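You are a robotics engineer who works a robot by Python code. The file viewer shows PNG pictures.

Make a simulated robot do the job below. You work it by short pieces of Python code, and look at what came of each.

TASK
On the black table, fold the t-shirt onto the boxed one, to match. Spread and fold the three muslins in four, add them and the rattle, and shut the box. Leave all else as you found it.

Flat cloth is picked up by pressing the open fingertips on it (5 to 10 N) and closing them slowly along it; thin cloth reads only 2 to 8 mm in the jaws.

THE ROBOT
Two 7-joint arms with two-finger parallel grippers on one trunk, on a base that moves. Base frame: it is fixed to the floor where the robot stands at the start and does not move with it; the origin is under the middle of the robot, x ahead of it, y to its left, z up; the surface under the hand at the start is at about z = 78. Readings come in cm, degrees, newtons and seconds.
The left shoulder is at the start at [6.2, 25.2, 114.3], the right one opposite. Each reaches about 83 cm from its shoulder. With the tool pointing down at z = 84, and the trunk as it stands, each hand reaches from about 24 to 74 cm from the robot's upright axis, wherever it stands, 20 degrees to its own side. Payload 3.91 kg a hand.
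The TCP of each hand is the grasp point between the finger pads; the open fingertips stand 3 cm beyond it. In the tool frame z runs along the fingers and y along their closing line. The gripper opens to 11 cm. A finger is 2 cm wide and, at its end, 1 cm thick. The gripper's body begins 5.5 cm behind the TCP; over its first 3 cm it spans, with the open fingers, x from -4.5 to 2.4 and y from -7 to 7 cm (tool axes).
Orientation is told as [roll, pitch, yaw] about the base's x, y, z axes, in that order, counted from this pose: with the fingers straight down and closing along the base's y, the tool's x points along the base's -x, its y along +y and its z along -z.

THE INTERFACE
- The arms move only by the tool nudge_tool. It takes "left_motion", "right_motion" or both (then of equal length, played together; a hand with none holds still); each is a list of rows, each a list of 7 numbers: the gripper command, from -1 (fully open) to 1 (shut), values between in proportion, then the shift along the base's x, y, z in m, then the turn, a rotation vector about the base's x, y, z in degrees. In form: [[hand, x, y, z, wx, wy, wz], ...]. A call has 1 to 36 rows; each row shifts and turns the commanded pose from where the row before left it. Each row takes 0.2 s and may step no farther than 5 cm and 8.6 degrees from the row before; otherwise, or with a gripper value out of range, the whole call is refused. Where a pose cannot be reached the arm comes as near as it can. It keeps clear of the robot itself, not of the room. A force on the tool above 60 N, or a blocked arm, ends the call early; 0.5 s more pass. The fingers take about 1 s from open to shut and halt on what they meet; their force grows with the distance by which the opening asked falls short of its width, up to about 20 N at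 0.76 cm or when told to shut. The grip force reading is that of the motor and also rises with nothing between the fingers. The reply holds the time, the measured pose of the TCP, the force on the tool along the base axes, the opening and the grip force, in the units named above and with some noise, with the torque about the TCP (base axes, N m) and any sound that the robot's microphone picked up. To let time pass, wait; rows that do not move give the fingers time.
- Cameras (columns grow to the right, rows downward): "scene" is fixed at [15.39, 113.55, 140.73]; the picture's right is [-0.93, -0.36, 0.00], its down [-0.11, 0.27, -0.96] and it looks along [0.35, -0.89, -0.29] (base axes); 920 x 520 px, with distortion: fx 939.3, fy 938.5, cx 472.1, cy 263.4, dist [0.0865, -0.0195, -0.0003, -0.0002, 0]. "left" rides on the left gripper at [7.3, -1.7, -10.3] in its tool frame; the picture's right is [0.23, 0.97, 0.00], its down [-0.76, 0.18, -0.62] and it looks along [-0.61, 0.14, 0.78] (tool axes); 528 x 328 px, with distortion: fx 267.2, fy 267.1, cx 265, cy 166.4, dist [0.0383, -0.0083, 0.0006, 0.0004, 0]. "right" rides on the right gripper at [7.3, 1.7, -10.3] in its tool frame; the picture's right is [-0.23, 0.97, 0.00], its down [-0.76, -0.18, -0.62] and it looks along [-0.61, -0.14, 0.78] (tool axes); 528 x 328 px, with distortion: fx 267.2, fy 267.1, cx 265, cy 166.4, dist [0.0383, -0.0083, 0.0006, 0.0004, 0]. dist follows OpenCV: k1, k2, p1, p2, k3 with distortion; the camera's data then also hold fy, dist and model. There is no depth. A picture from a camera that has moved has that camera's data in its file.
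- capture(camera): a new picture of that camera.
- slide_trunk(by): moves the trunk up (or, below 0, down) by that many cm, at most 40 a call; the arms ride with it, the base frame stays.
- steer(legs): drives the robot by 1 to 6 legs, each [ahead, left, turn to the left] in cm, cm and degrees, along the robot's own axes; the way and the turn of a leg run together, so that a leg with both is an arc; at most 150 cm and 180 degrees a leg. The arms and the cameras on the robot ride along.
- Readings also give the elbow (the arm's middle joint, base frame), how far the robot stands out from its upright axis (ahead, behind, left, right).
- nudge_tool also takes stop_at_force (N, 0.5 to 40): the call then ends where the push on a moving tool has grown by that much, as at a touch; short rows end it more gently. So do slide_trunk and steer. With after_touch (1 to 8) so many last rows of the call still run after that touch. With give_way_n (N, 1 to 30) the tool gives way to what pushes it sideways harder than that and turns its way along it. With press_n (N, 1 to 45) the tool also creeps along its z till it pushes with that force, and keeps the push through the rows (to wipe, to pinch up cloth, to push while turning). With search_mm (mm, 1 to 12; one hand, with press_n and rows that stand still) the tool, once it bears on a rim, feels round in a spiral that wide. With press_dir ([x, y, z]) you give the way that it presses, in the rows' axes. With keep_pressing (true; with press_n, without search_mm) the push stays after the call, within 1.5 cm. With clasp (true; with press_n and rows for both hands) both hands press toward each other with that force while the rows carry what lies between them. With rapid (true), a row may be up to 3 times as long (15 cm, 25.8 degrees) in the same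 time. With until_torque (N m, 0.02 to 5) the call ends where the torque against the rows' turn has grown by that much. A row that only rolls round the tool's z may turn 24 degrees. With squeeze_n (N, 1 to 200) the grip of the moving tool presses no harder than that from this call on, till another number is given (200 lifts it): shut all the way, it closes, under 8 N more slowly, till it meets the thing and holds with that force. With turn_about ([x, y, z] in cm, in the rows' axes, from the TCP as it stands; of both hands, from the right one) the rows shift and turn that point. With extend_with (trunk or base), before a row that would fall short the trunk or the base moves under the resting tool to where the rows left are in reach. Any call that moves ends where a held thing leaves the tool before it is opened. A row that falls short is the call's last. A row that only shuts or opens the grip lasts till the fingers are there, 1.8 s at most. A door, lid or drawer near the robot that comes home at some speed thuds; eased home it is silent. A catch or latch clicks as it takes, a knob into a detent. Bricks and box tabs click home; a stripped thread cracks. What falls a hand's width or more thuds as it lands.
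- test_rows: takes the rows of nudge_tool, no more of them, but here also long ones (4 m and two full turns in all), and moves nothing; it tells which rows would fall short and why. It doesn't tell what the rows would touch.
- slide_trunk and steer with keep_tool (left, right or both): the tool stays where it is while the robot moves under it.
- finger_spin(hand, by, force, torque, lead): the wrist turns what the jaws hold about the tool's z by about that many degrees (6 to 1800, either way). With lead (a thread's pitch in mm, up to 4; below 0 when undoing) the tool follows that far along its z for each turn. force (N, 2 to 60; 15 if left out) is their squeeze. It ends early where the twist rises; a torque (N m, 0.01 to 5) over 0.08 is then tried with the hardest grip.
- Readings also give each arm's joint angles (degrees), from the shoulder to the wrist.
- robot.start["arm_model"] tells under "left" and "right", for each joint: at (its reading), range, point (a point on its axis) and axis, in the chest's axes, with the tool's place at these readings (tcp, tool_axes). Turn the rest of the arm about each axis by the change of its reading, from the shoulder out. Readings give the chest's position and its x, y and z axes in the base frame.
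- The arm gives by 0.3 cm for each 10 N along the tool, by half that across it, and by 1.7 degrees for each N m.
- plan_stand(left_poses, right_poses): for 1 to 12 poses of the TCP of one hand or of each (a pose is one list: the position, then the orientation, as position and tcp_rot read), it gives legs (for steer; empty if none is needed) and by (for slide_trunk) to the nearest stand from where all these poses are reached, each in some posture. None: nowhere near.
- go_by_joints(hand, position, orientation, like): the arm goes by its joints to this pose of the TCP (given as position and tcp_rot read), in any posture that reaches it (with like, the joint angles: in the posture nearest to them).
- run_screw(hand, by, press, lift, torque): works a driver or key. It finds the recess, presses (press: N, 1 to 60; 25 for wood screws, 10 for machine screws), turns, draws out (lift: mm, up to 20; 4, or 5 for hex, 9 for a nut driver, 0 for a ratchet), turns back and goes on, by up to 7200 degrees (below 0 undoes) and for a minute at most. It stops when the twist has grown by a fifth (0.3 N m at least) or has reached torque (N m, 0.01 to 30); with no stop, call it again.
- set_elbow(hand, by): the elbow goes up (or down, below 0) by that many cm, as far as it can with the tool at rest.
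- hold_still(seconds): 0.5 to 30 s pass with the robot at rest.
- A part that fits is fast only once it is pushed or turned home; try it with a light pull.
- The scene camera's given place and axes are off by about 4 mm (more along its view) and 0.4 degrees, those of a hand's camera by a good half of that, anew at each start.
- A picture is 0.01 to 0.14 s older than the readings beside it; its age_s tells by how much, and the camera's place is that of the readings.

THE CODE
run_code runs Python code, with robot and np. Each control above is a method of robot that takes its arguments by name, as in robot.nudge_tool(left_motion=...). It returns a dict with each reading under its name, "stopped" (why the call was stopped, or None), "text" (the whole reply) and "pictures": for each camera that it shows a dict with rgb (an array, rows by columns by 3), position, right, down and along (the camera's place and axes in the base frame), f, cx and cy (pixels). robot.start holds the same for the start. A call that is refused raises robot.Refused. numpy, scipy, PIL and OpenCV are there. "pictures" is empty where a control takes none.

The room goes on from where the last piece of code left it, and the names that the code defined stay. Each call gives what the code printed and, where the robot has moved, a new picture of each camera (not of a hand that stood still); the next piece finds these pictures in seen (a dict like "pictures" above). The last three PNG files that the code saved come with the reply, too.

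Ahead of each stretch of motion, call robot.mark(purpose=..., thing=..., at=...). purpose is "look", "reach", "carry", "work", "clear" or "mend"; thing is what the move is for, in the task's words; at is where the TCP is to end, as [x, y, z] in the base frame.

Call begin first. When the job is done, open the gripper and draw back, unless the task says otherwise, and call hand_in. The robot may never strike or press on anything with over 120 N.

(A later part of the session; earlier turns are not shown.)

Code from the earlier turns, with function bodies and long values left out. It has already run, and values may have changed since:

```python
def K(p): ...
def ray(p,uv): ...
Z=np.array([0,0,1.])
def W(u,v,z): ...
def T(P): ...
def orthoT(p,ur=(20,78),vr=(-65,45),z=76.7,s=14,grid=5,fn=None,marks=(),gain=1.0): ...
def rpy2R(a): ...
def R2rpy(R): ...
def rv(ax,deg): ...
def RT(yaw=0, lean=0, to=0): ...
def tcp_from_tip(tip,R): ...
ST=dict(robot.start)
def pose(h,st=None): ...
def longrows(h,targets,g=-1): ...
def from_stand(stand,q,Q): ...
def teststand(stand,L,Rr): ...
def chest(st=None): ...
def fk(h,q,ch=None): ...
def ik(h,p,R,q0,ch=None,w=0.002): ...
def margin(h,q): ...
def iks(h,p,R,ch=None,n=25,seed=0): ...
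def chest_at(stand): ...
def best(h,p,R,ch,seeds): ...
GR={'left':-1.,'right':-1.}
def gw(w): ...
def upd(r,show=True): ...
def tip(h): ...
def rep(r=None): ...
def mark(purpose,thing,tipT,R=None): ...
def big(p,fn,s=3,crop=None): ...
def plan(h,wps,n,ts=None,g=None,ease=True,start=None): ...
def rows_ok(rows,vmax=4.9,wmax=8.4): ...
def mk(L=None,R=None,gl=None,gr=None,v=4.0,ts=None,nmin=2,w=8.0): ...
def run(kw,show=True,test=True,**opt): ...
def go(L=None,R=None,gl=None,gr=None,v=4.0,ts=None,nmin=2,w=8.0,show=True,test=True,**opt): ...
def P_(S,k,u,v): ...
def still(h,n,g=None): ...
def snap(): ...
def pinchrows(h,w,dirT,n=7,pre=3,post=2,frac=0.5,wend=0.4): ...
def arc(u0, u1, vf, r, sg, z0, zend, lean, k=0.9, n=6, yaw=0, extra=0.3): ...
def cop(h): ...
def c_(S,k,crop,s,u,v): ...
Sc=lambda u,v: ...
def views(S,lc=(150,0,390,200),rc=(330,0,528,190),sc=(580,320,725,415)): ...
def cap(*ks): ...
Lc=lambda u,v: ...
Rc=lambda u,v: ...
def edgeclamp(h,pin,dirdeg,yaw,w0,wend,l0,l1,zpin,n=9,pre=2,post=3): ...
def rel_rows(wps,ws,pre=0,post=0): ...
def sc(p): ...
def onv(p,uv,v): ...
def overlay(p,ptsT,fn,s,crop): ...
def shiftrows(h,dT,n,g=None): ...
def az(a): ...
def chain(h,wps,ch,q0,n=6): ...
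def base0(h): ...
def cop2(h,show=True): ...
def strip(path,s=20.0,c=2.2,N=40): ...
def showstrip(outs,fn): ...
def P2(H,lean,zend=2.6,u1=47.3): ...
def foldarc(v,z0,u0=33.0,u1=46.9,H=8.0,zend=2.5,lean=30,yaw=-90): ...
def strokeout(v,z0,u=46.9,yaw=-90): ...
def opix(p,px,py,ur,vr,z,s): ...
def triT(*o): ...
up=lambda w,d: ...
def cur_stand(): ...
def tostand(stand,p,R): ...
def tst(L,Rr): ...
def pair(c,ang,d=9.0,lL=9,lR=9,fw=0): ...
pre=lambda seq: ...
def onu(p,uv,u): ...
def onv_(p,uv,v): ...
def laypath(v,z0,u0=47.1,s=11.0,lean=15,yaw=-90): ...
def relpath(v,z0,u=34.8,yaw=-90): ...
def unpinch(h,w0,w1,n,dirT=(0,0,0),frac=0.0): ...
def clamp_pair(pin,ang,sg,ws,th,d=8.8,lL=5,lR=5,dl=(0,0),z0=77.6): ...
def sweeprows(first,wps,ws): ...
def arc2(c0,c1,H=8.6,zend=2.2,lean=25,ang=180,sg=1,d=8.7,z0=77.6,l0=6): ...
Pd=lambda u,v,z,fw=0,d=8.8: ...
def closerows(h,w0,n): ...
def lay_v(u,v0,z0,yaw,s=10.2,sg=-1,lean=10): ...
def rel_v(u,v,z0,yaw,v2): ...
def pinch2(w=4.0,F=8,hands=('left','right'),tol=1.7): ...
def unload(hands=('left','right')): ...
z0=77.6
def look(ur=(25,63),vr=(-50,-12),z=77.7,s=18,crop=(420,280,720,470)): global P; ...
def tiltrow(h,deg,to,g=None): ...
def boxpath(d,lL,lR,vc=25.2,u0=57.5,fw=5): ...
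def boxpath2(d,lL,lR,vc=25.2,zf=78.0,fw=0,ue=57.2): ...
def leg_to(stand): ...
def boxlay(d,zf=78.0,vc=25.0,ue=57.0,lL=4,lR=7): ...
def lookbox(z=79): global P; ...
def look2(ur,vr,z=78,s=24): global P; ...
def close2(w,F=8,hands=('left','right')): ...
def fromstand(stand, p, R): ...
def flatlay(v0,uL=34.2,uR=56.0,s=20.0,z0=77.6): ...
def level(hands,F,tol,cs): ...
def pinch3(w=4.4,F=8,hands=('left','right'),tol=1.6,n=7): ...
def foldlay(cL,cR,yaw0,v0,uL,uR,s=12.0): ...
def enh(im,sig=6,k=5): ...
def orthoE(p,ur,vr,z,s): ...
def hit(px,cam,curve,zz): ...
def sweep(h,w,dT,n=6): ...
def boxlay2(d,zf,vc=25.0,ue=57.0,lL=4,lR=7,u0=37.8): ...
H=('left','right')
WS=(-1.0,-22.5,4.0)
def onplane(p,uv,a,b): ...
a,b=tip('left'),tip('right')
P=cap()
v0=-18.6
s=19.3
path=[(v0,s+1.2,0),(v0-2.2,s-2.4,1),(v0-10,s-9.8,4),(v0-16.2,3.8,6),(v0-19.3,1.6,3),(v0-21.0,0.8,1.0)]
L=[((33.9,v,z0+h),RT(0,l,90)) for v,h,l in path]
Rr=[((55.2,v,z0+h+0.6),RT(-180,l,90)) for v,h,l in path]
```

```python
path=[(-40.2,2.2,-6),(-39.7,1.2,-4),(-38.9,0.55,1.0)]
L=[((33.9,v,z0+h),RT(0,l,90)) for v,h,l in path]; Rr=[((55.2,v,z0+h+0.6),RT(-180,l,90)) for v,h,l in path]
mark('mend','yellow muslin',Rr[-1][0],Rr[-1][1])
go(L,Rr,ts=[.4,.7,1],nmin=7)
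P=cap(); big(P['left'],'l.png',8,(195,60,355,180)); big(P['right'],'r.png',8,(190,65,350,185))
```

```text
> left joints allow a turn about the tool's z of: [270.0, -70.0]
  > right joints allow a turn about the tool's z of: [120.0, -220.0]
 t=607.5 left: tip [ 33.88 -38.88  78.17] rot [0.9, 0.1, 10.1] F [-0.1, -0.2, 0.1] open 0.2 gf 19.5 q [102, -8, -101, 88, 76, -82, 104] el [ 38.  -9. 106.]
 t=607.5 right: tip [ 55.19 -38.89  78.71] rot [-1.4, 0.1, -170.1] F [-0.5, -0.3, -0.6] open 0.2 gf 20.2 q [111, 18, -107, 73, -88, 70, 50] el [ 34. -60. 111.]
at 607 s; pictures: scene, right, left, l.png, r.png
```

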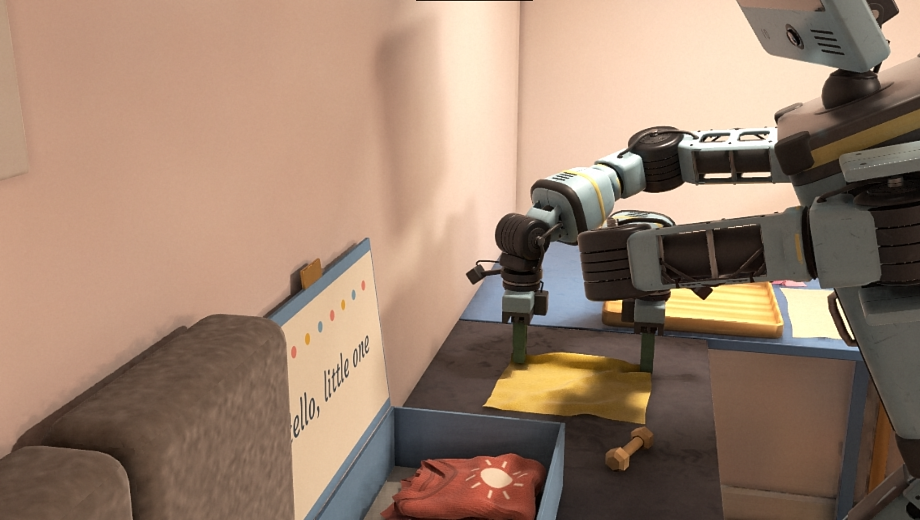

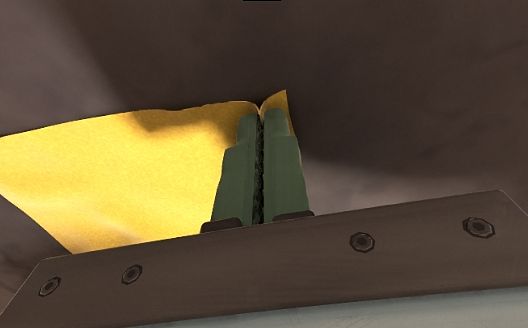

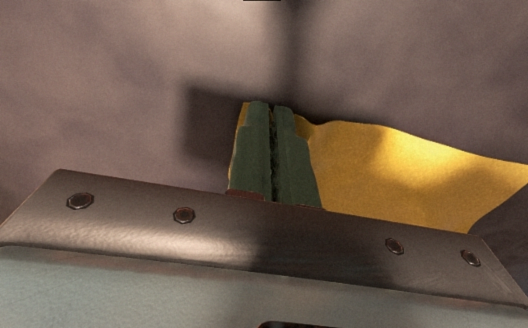

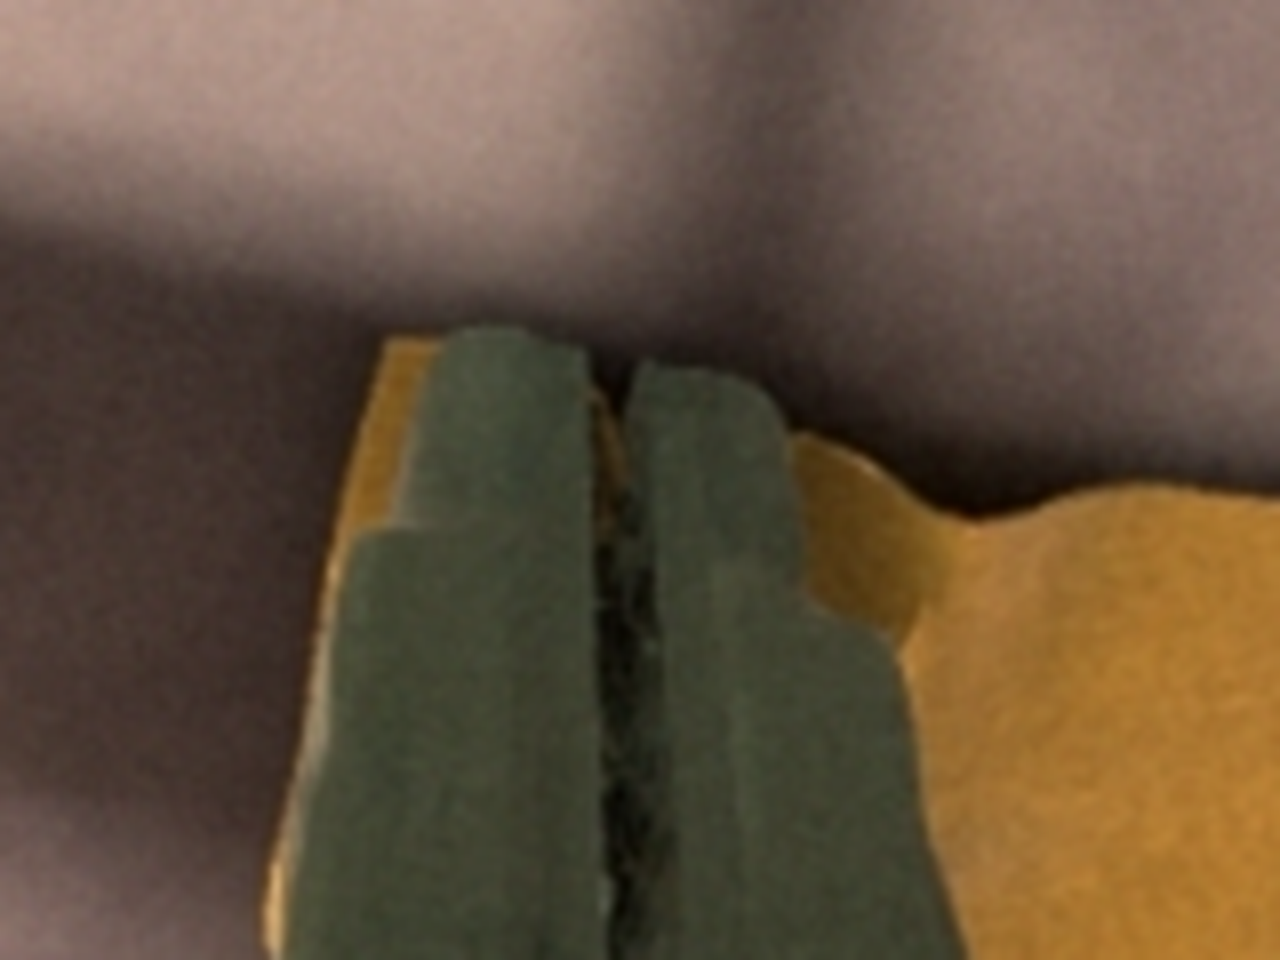

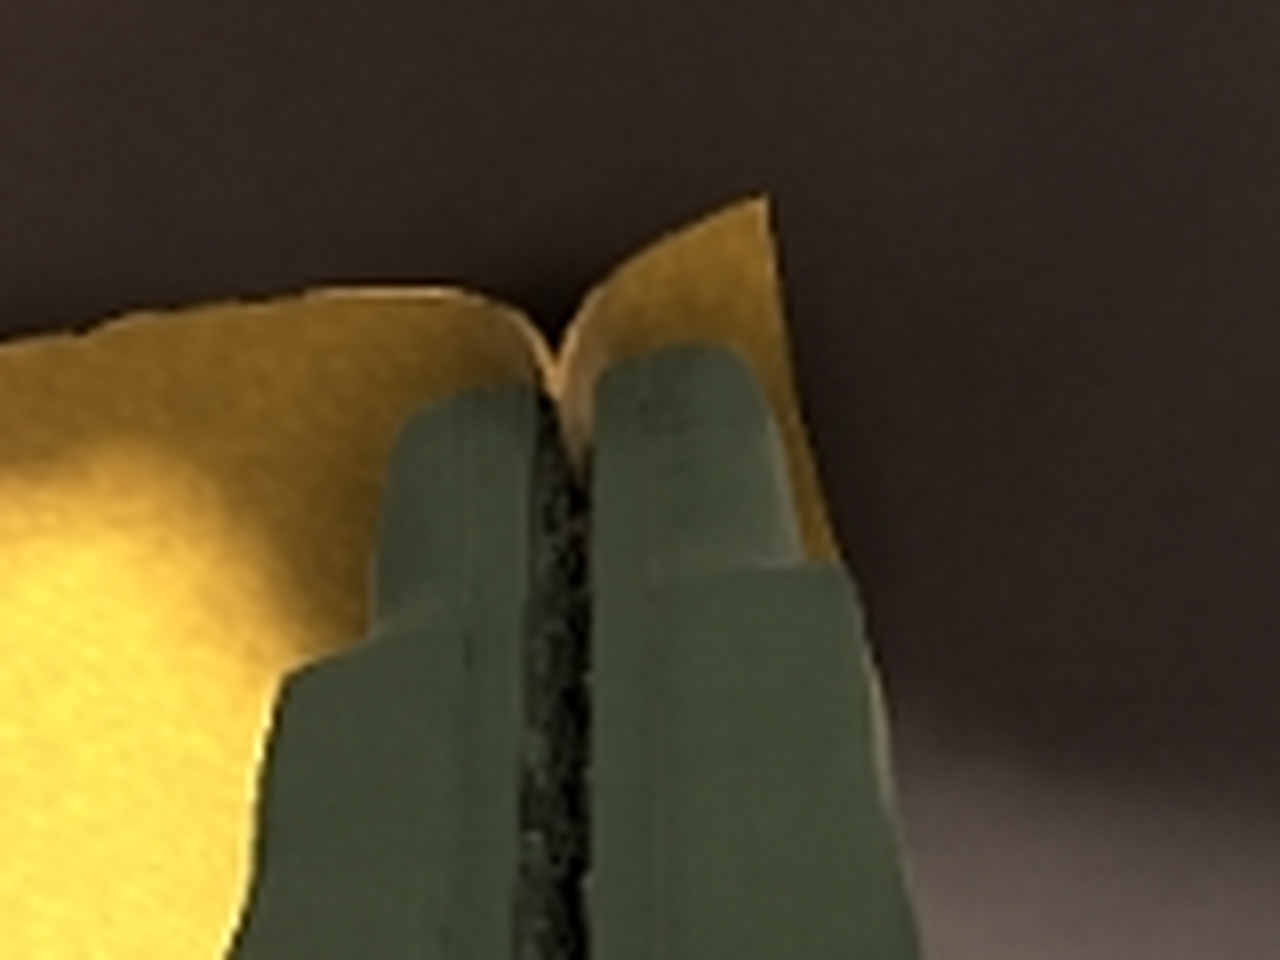

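```python
mark('work','yellow muslin',(55.2,-41.4,78.3),RT(-180))
for h in H: base0(h)
run({h+'_motion':still(h,4) for h in H},show=False,test=False,press_n=5,keep_pressing=True)
run({h+'_motion':unpinch(h,0.2,4.4,7,az(-90),0.6)+still(h,1,4.4) for h in H},test=False,press_n=5,keep_pressing=True)
for h in H: cop2(h)
look((25,63),(-50,-12),77.7,18)
```

```text
> left joints allow a turn about the tool's z of: [270.0, -70.0]
  > right joints allow a turn about the tool's z of: [120.0, -220.0]
 t=610.3 left: tip [ 33.91 -41.31  77.74] rot [0.6, 0.0, 10.1] F [-0.1, 0.8, 4.5] open 4.39 gf 0.1 q [101, -12, -100, 82, 76, -82, 102] el [ 37. -11. 105.]
 t=610.3 right: tip [ 55.22 -41.21  78.32] rot [-1.0, 0.4, -170.1] F [-0.8, 1.8, 5.3] open 4.35 gf 0.0 q [111, 21, -108, 74, -89, 69, 48] el [ 33. -61. 111.]
left CoP along tool y (az 90) -2.39 tool x -0.27 F [0.2 1.  4.4] tip [ 33.91 -41.31  77.74]
right CoP along tool y (az -90) 4.69 tool x -0.33 F [0.1 2.1 5.9] tip [ 55.22 -41.21  78.32]
at 610 s; pictures: scene, right, left, s.png, o.png
```

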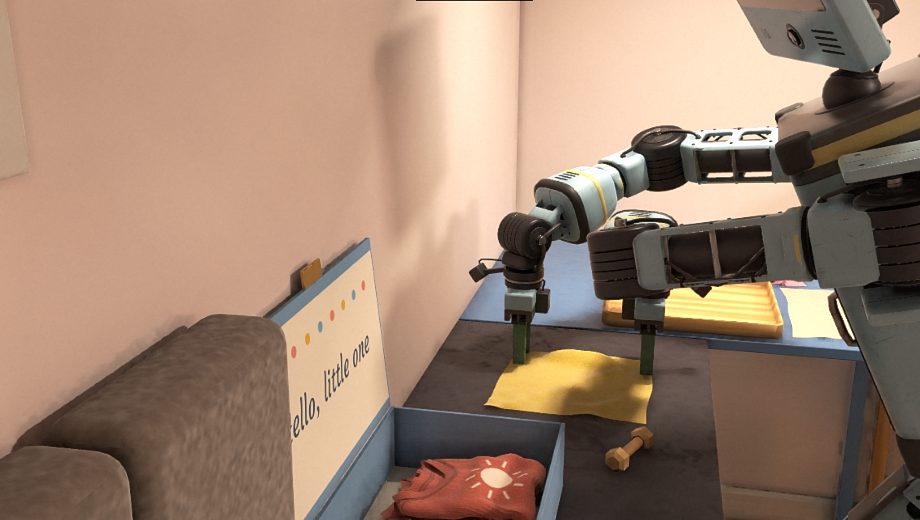

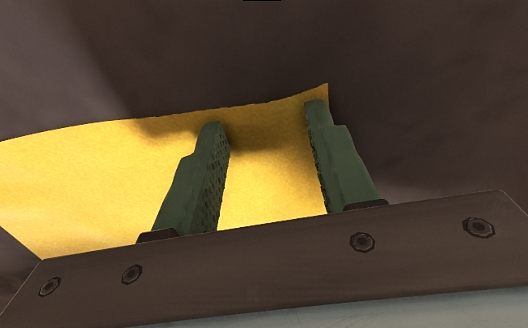

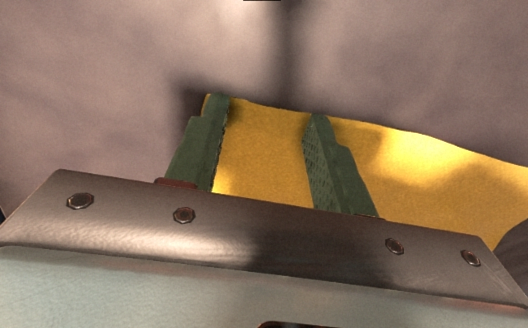

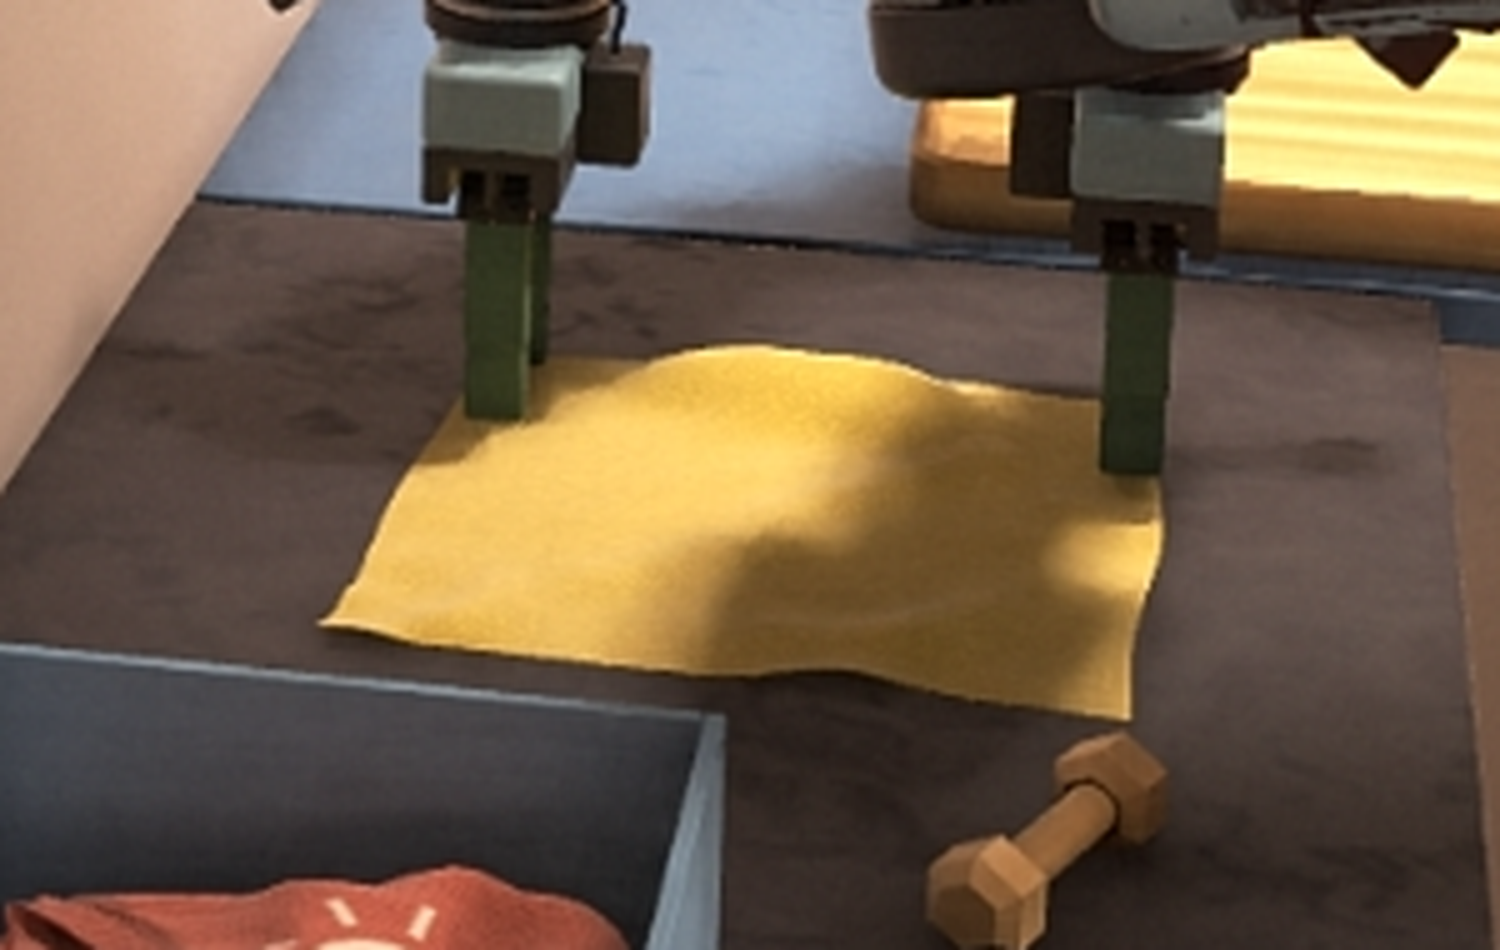

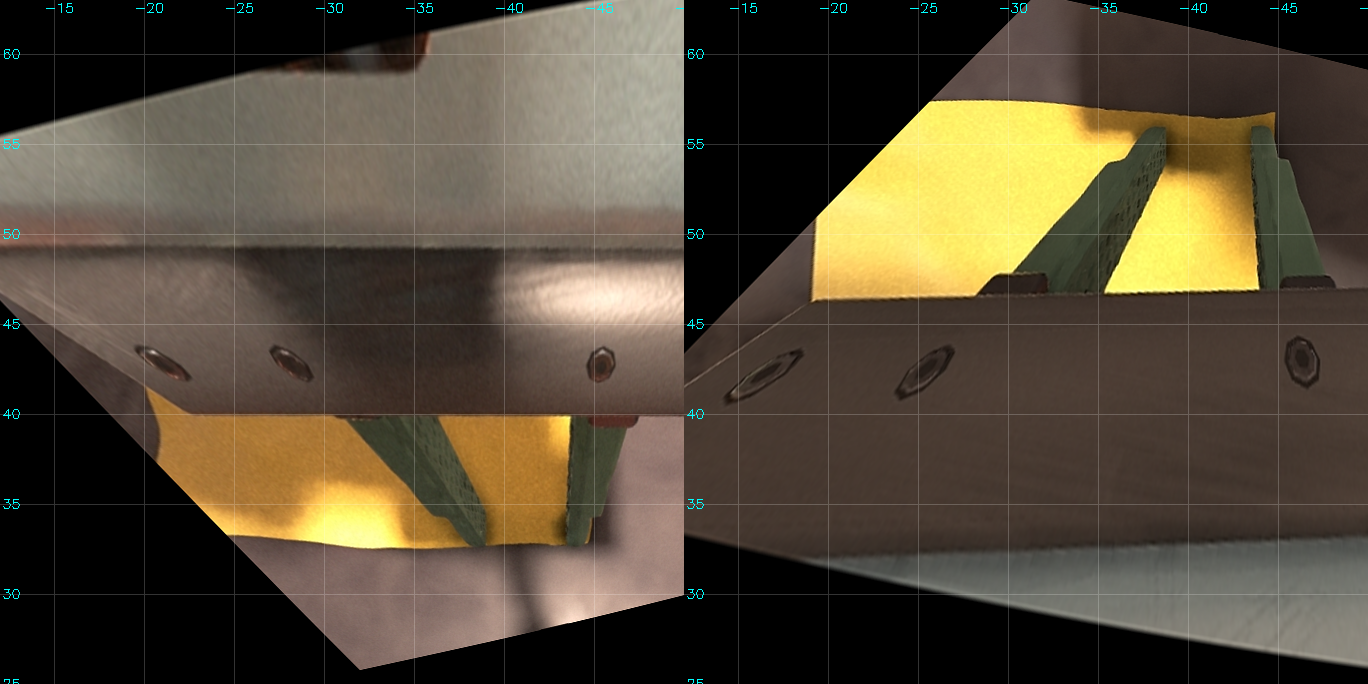

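```python
mark('work','yellow muslin',(56,-41.2,78.3),RT(-180))
def sh(h,dT,n): 
    d=W(*dT)/100/n; return [[GR[h],float(d[0]),float(d[1]),0,0,0,0] for _ in range(n)]
run({'left_motion':sh('left',(-0.2,0,0),2)+tiltrow('left',0.6,-90)+still('left',2),'right_motion':sh('right',(0.7,0,0),2)+tiltrow('right',1.0,-90)+still('right',2)},test=False,show=False,press_n=8,keep_pressing=True)
cs={h:cop2(h) for h in H}
ok=level(H,8,1.6,cs); print(ok,[np.degrees(np.arcsin(T(pose(h)[1][:,2])[1])).round(2) for h in H])
look((25,63),(-50,-12),77.7,18)
```

```text
left CoP along tool y (az 90) -1.41 tool x -0.81 F [1.6 0.7 6.5] tip [ 33.72 -41.43  77.71]
right CoP along tool y (az -90) 0.75 tool x 0.42 F [-2.9  0.6 11.1] tip [ 55.87 -41.31  78.3 ]
True [np.float64(0.2), np.float64(0.2)]
at 612 s; pictures: scene, right, s.png, o.png
```

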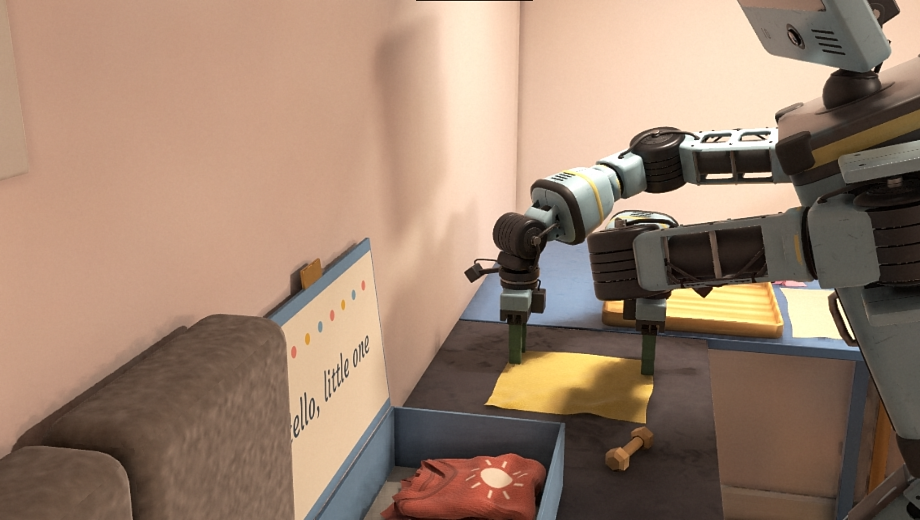

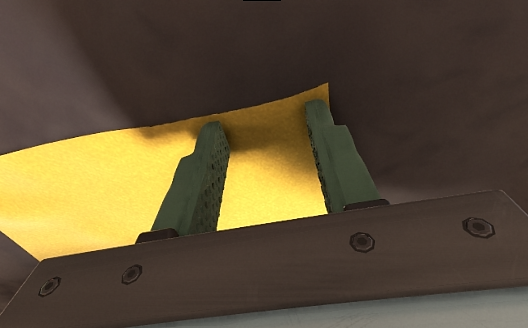

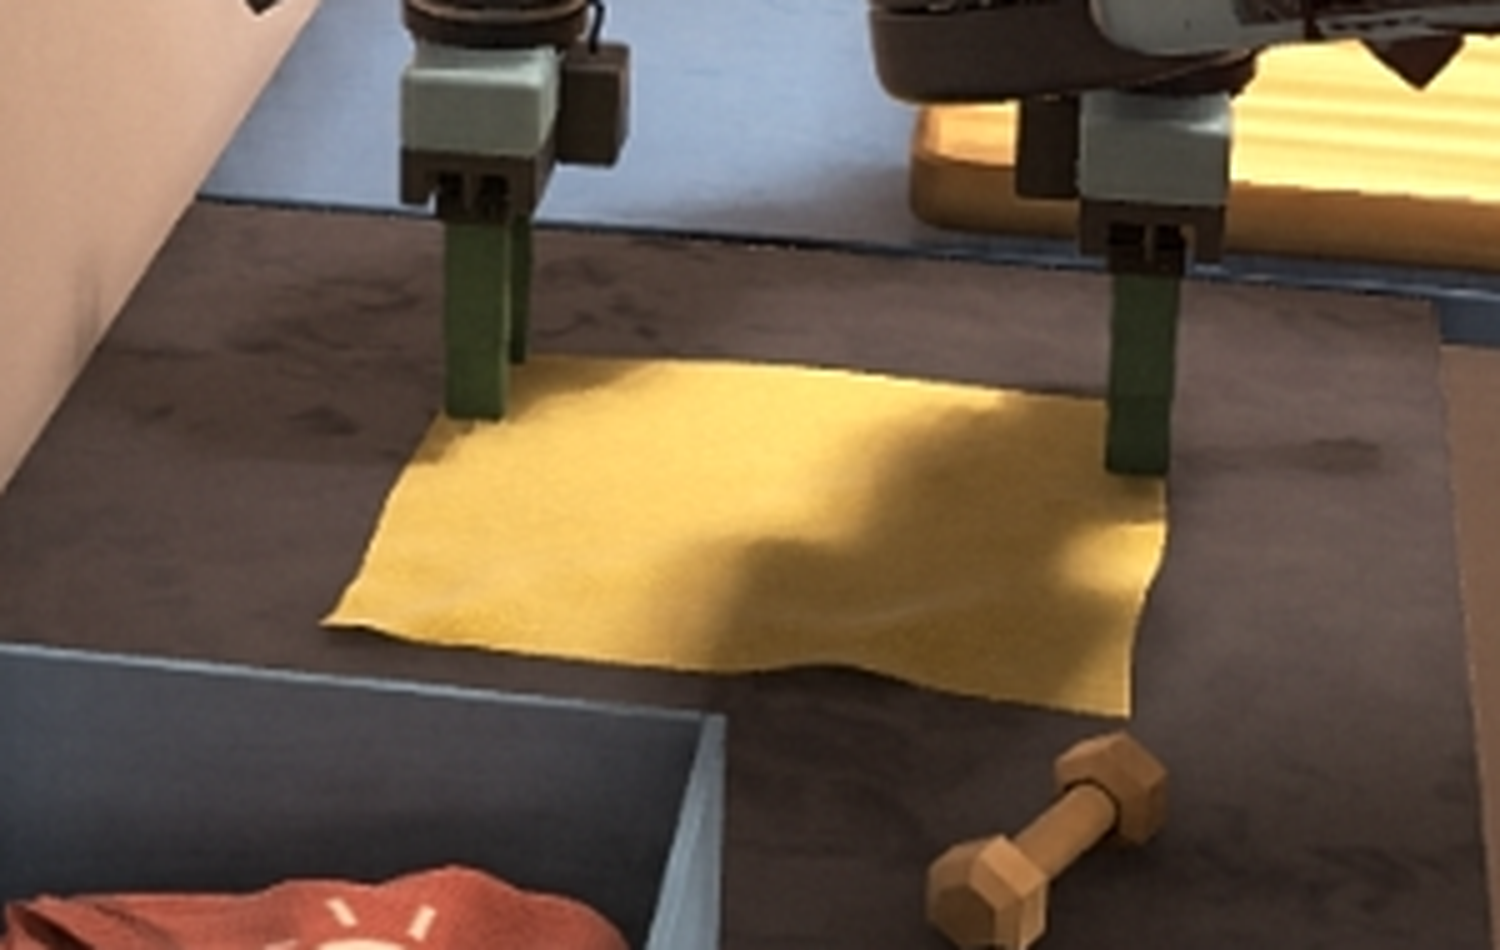

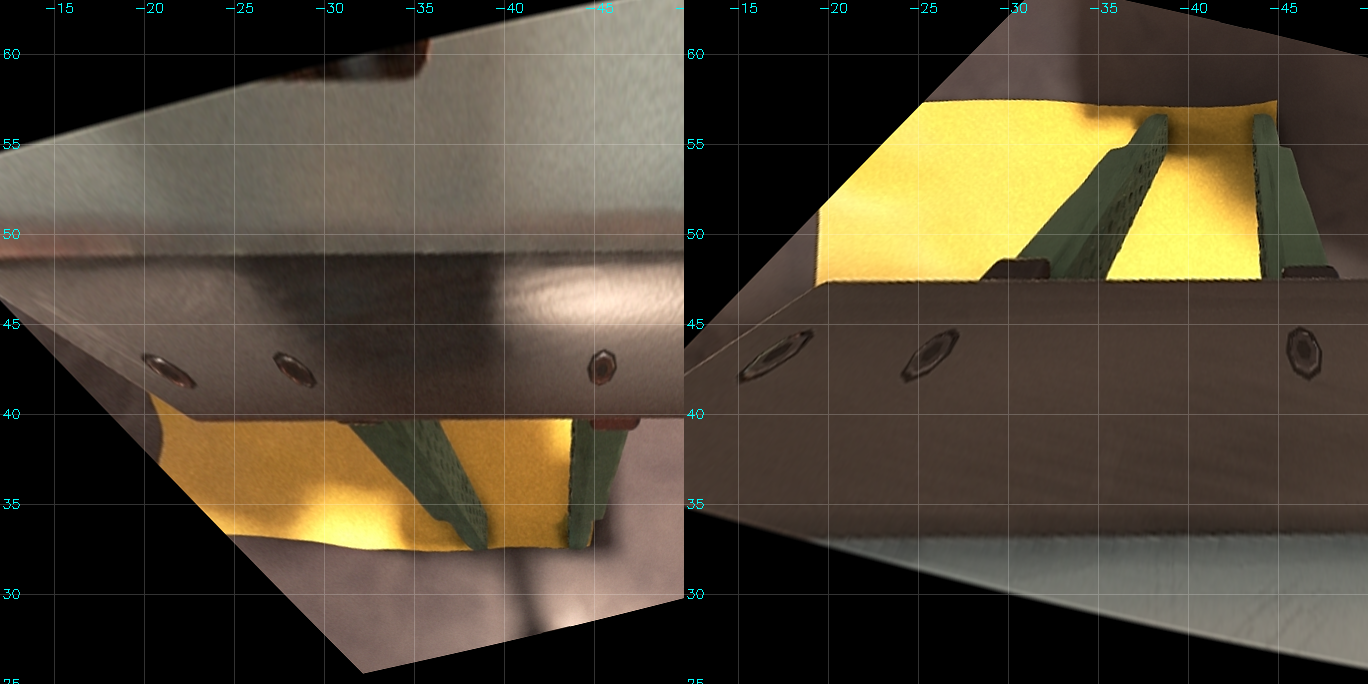

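```python
run({h+'_motion':unpinch(h,4.4,1.3,6)+[[1.,0,0,0,0,0,0] for _ in range(2)] for h in H},test=False,press_n=8,show=False)
print([(ST[h+'_opening'],ST[h+'_gripper_force'],ST['time']) for h in H])
if min(ST[h+'_gripper_force'] for h in H)<12: unload(H)
look((25,63),(-50,-12),77.7,18); big(P['left'],'l.png',8,(195,60,355,180)); big(P['right'],'r.png',8,(190,65,350,185))
```

```text
[(0.37, 3.4, 619.3), (0.44, 3.7, 619.3)]
[(0.2, 19.9, np.float64(77.72), 620.3), (0.2, 20.7, np.float64(78.31), 620.3)]
at 620 s; pictures: scene, right, left, o.png, l.png, r.png
```

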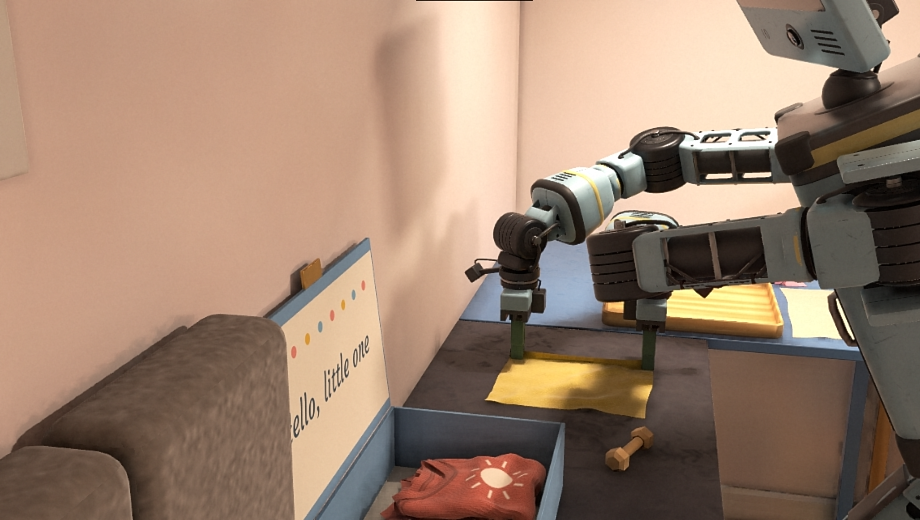

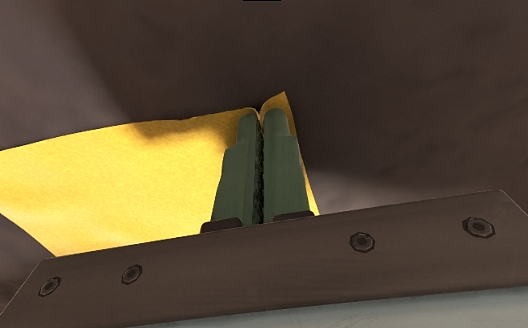

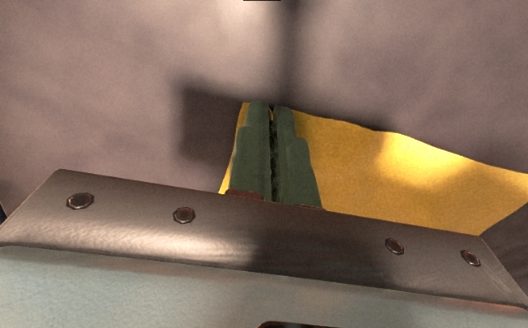

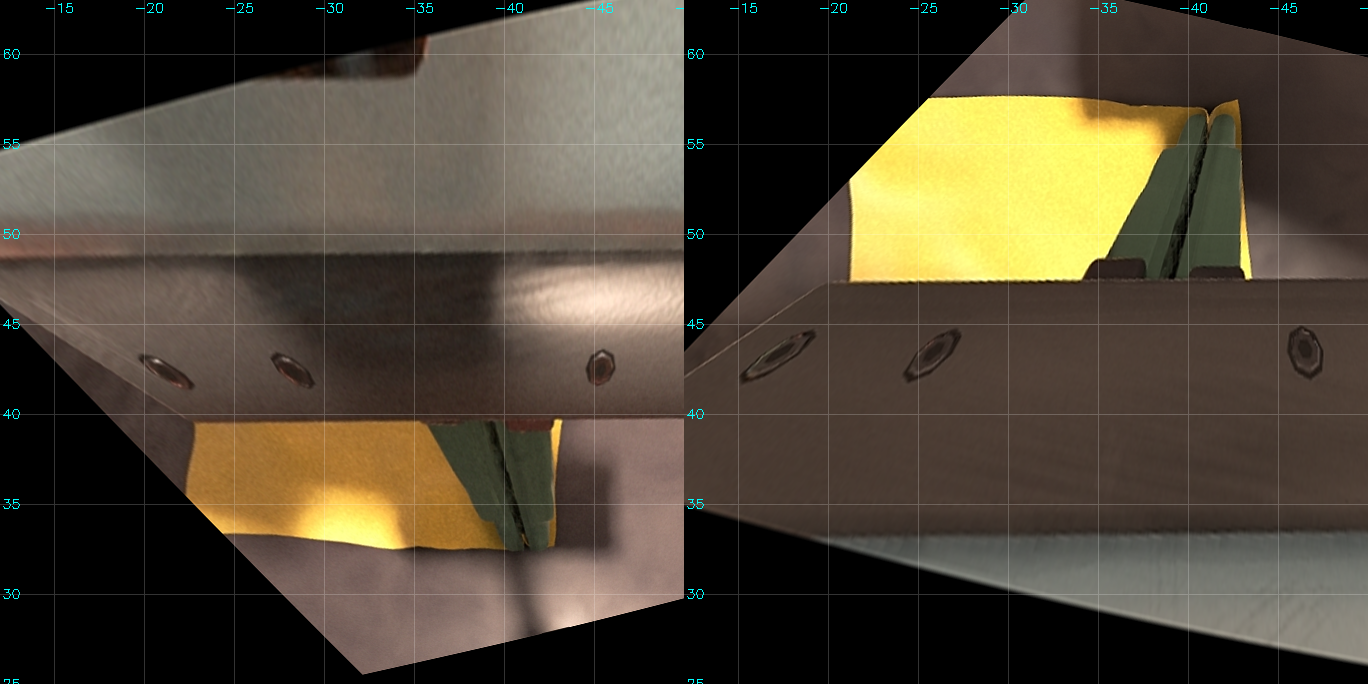

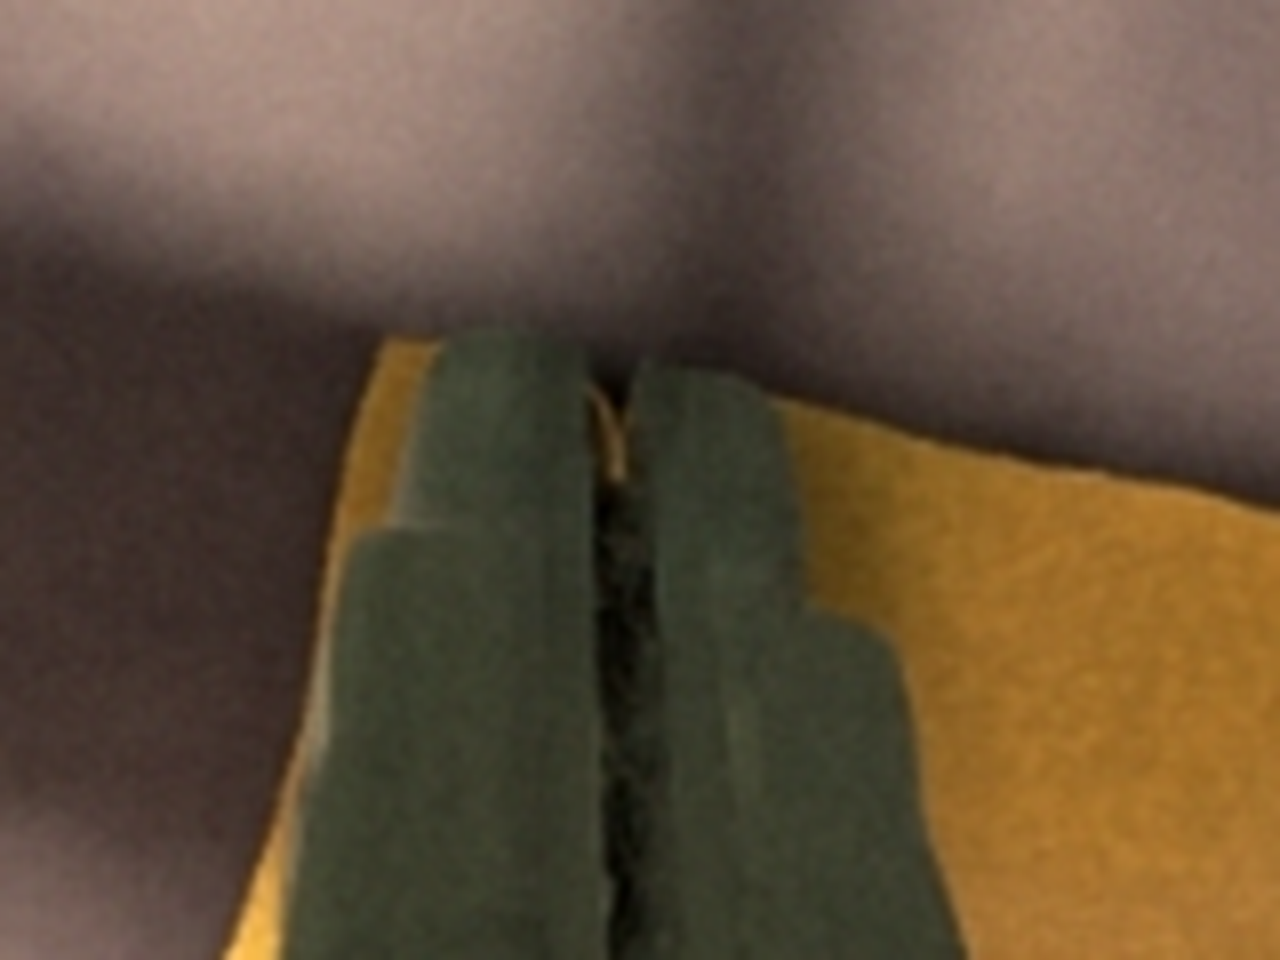

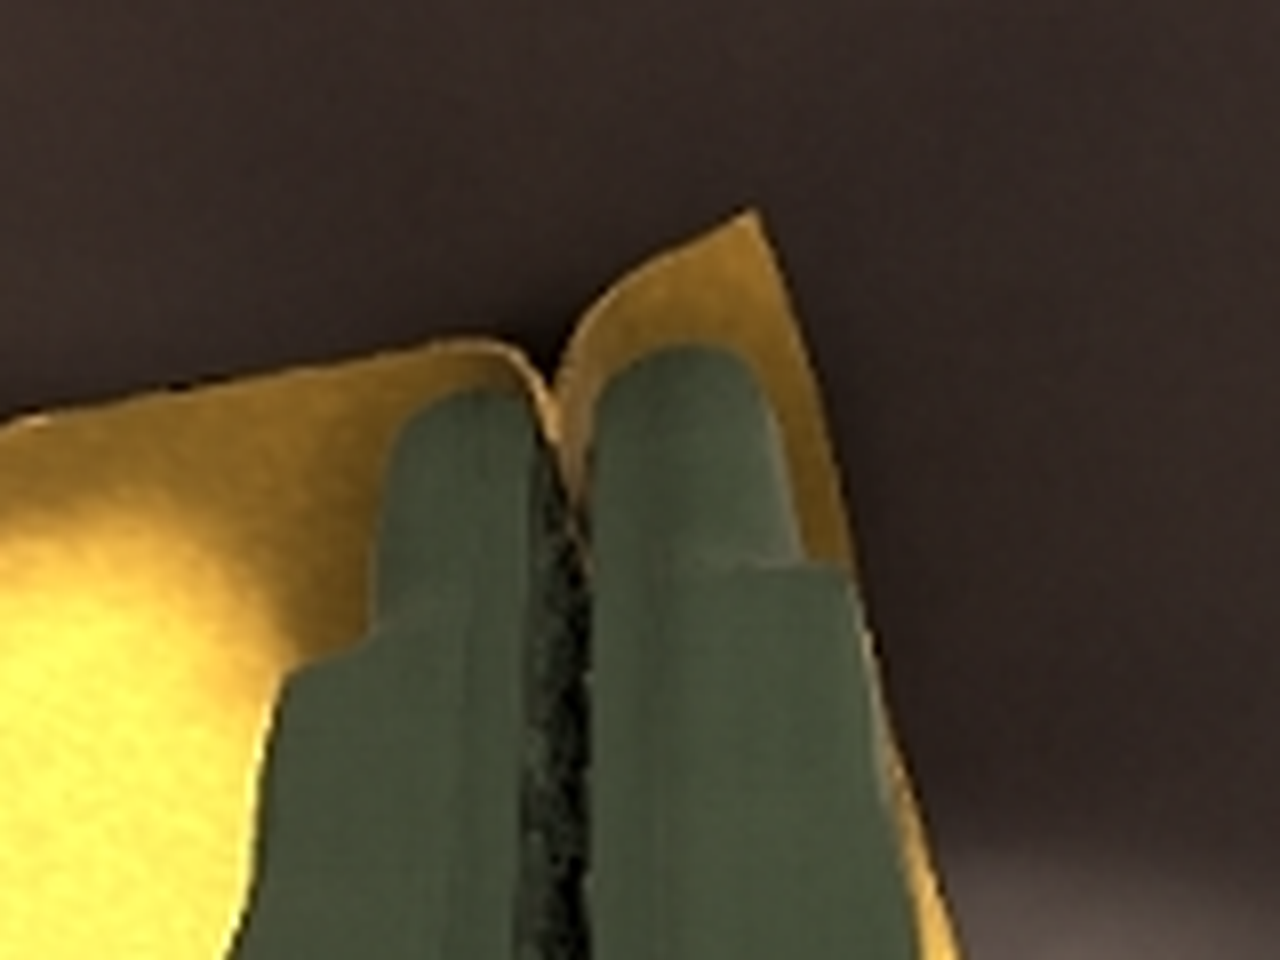

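```python
uL,uR=33.9,55.7
L=[((uL,-40.5,z0+8),RT(0)),((uL,-39.5,z0+22.2),RT(0))]; Rr=[((uR,-40.5,z0+8.6),RT(-180)),((uR,-39.5,z0+22.9+0.6),RT(-180))]
mark('work','yellow muslin',Rr[-1][0],Rr[-1][1])
go(L,Rr,v=2.8)
P=cap(); big(P['scene'],'s.png',5,(460,220,740,440)); big(P['left'],'l.png',2); big(P['right'],'r.png',2)
```

```text
> left joints allow a turn about the tool's z of: [270.0, -70.0]
  > right joints allow a turn about the tool's z of: [140.0, -220.0]
 t=623.0 left: tip [ 33.98 -39.52  99.77] rot [0.0, 0.3, 9.8] F [-0.2, -0.2, -0.2] open 0.2 gf 19.3 q [119, -8, -80, 91, 93, -100, 106] el [ 39. -10. 116.]
 t=623.0 right: tip [ 55.67 -39.56 100.97] rot [0.0, -0.3, -170.0] F [-0.7, 0.0, -0.7] open 0.2 gf 19.8 q [130, 20, -98, 75, -76, 91, 48] el [ 33. -60. 122.]
at 623 s; pictures: scene, right, left, s.png, l.png, r.png
```

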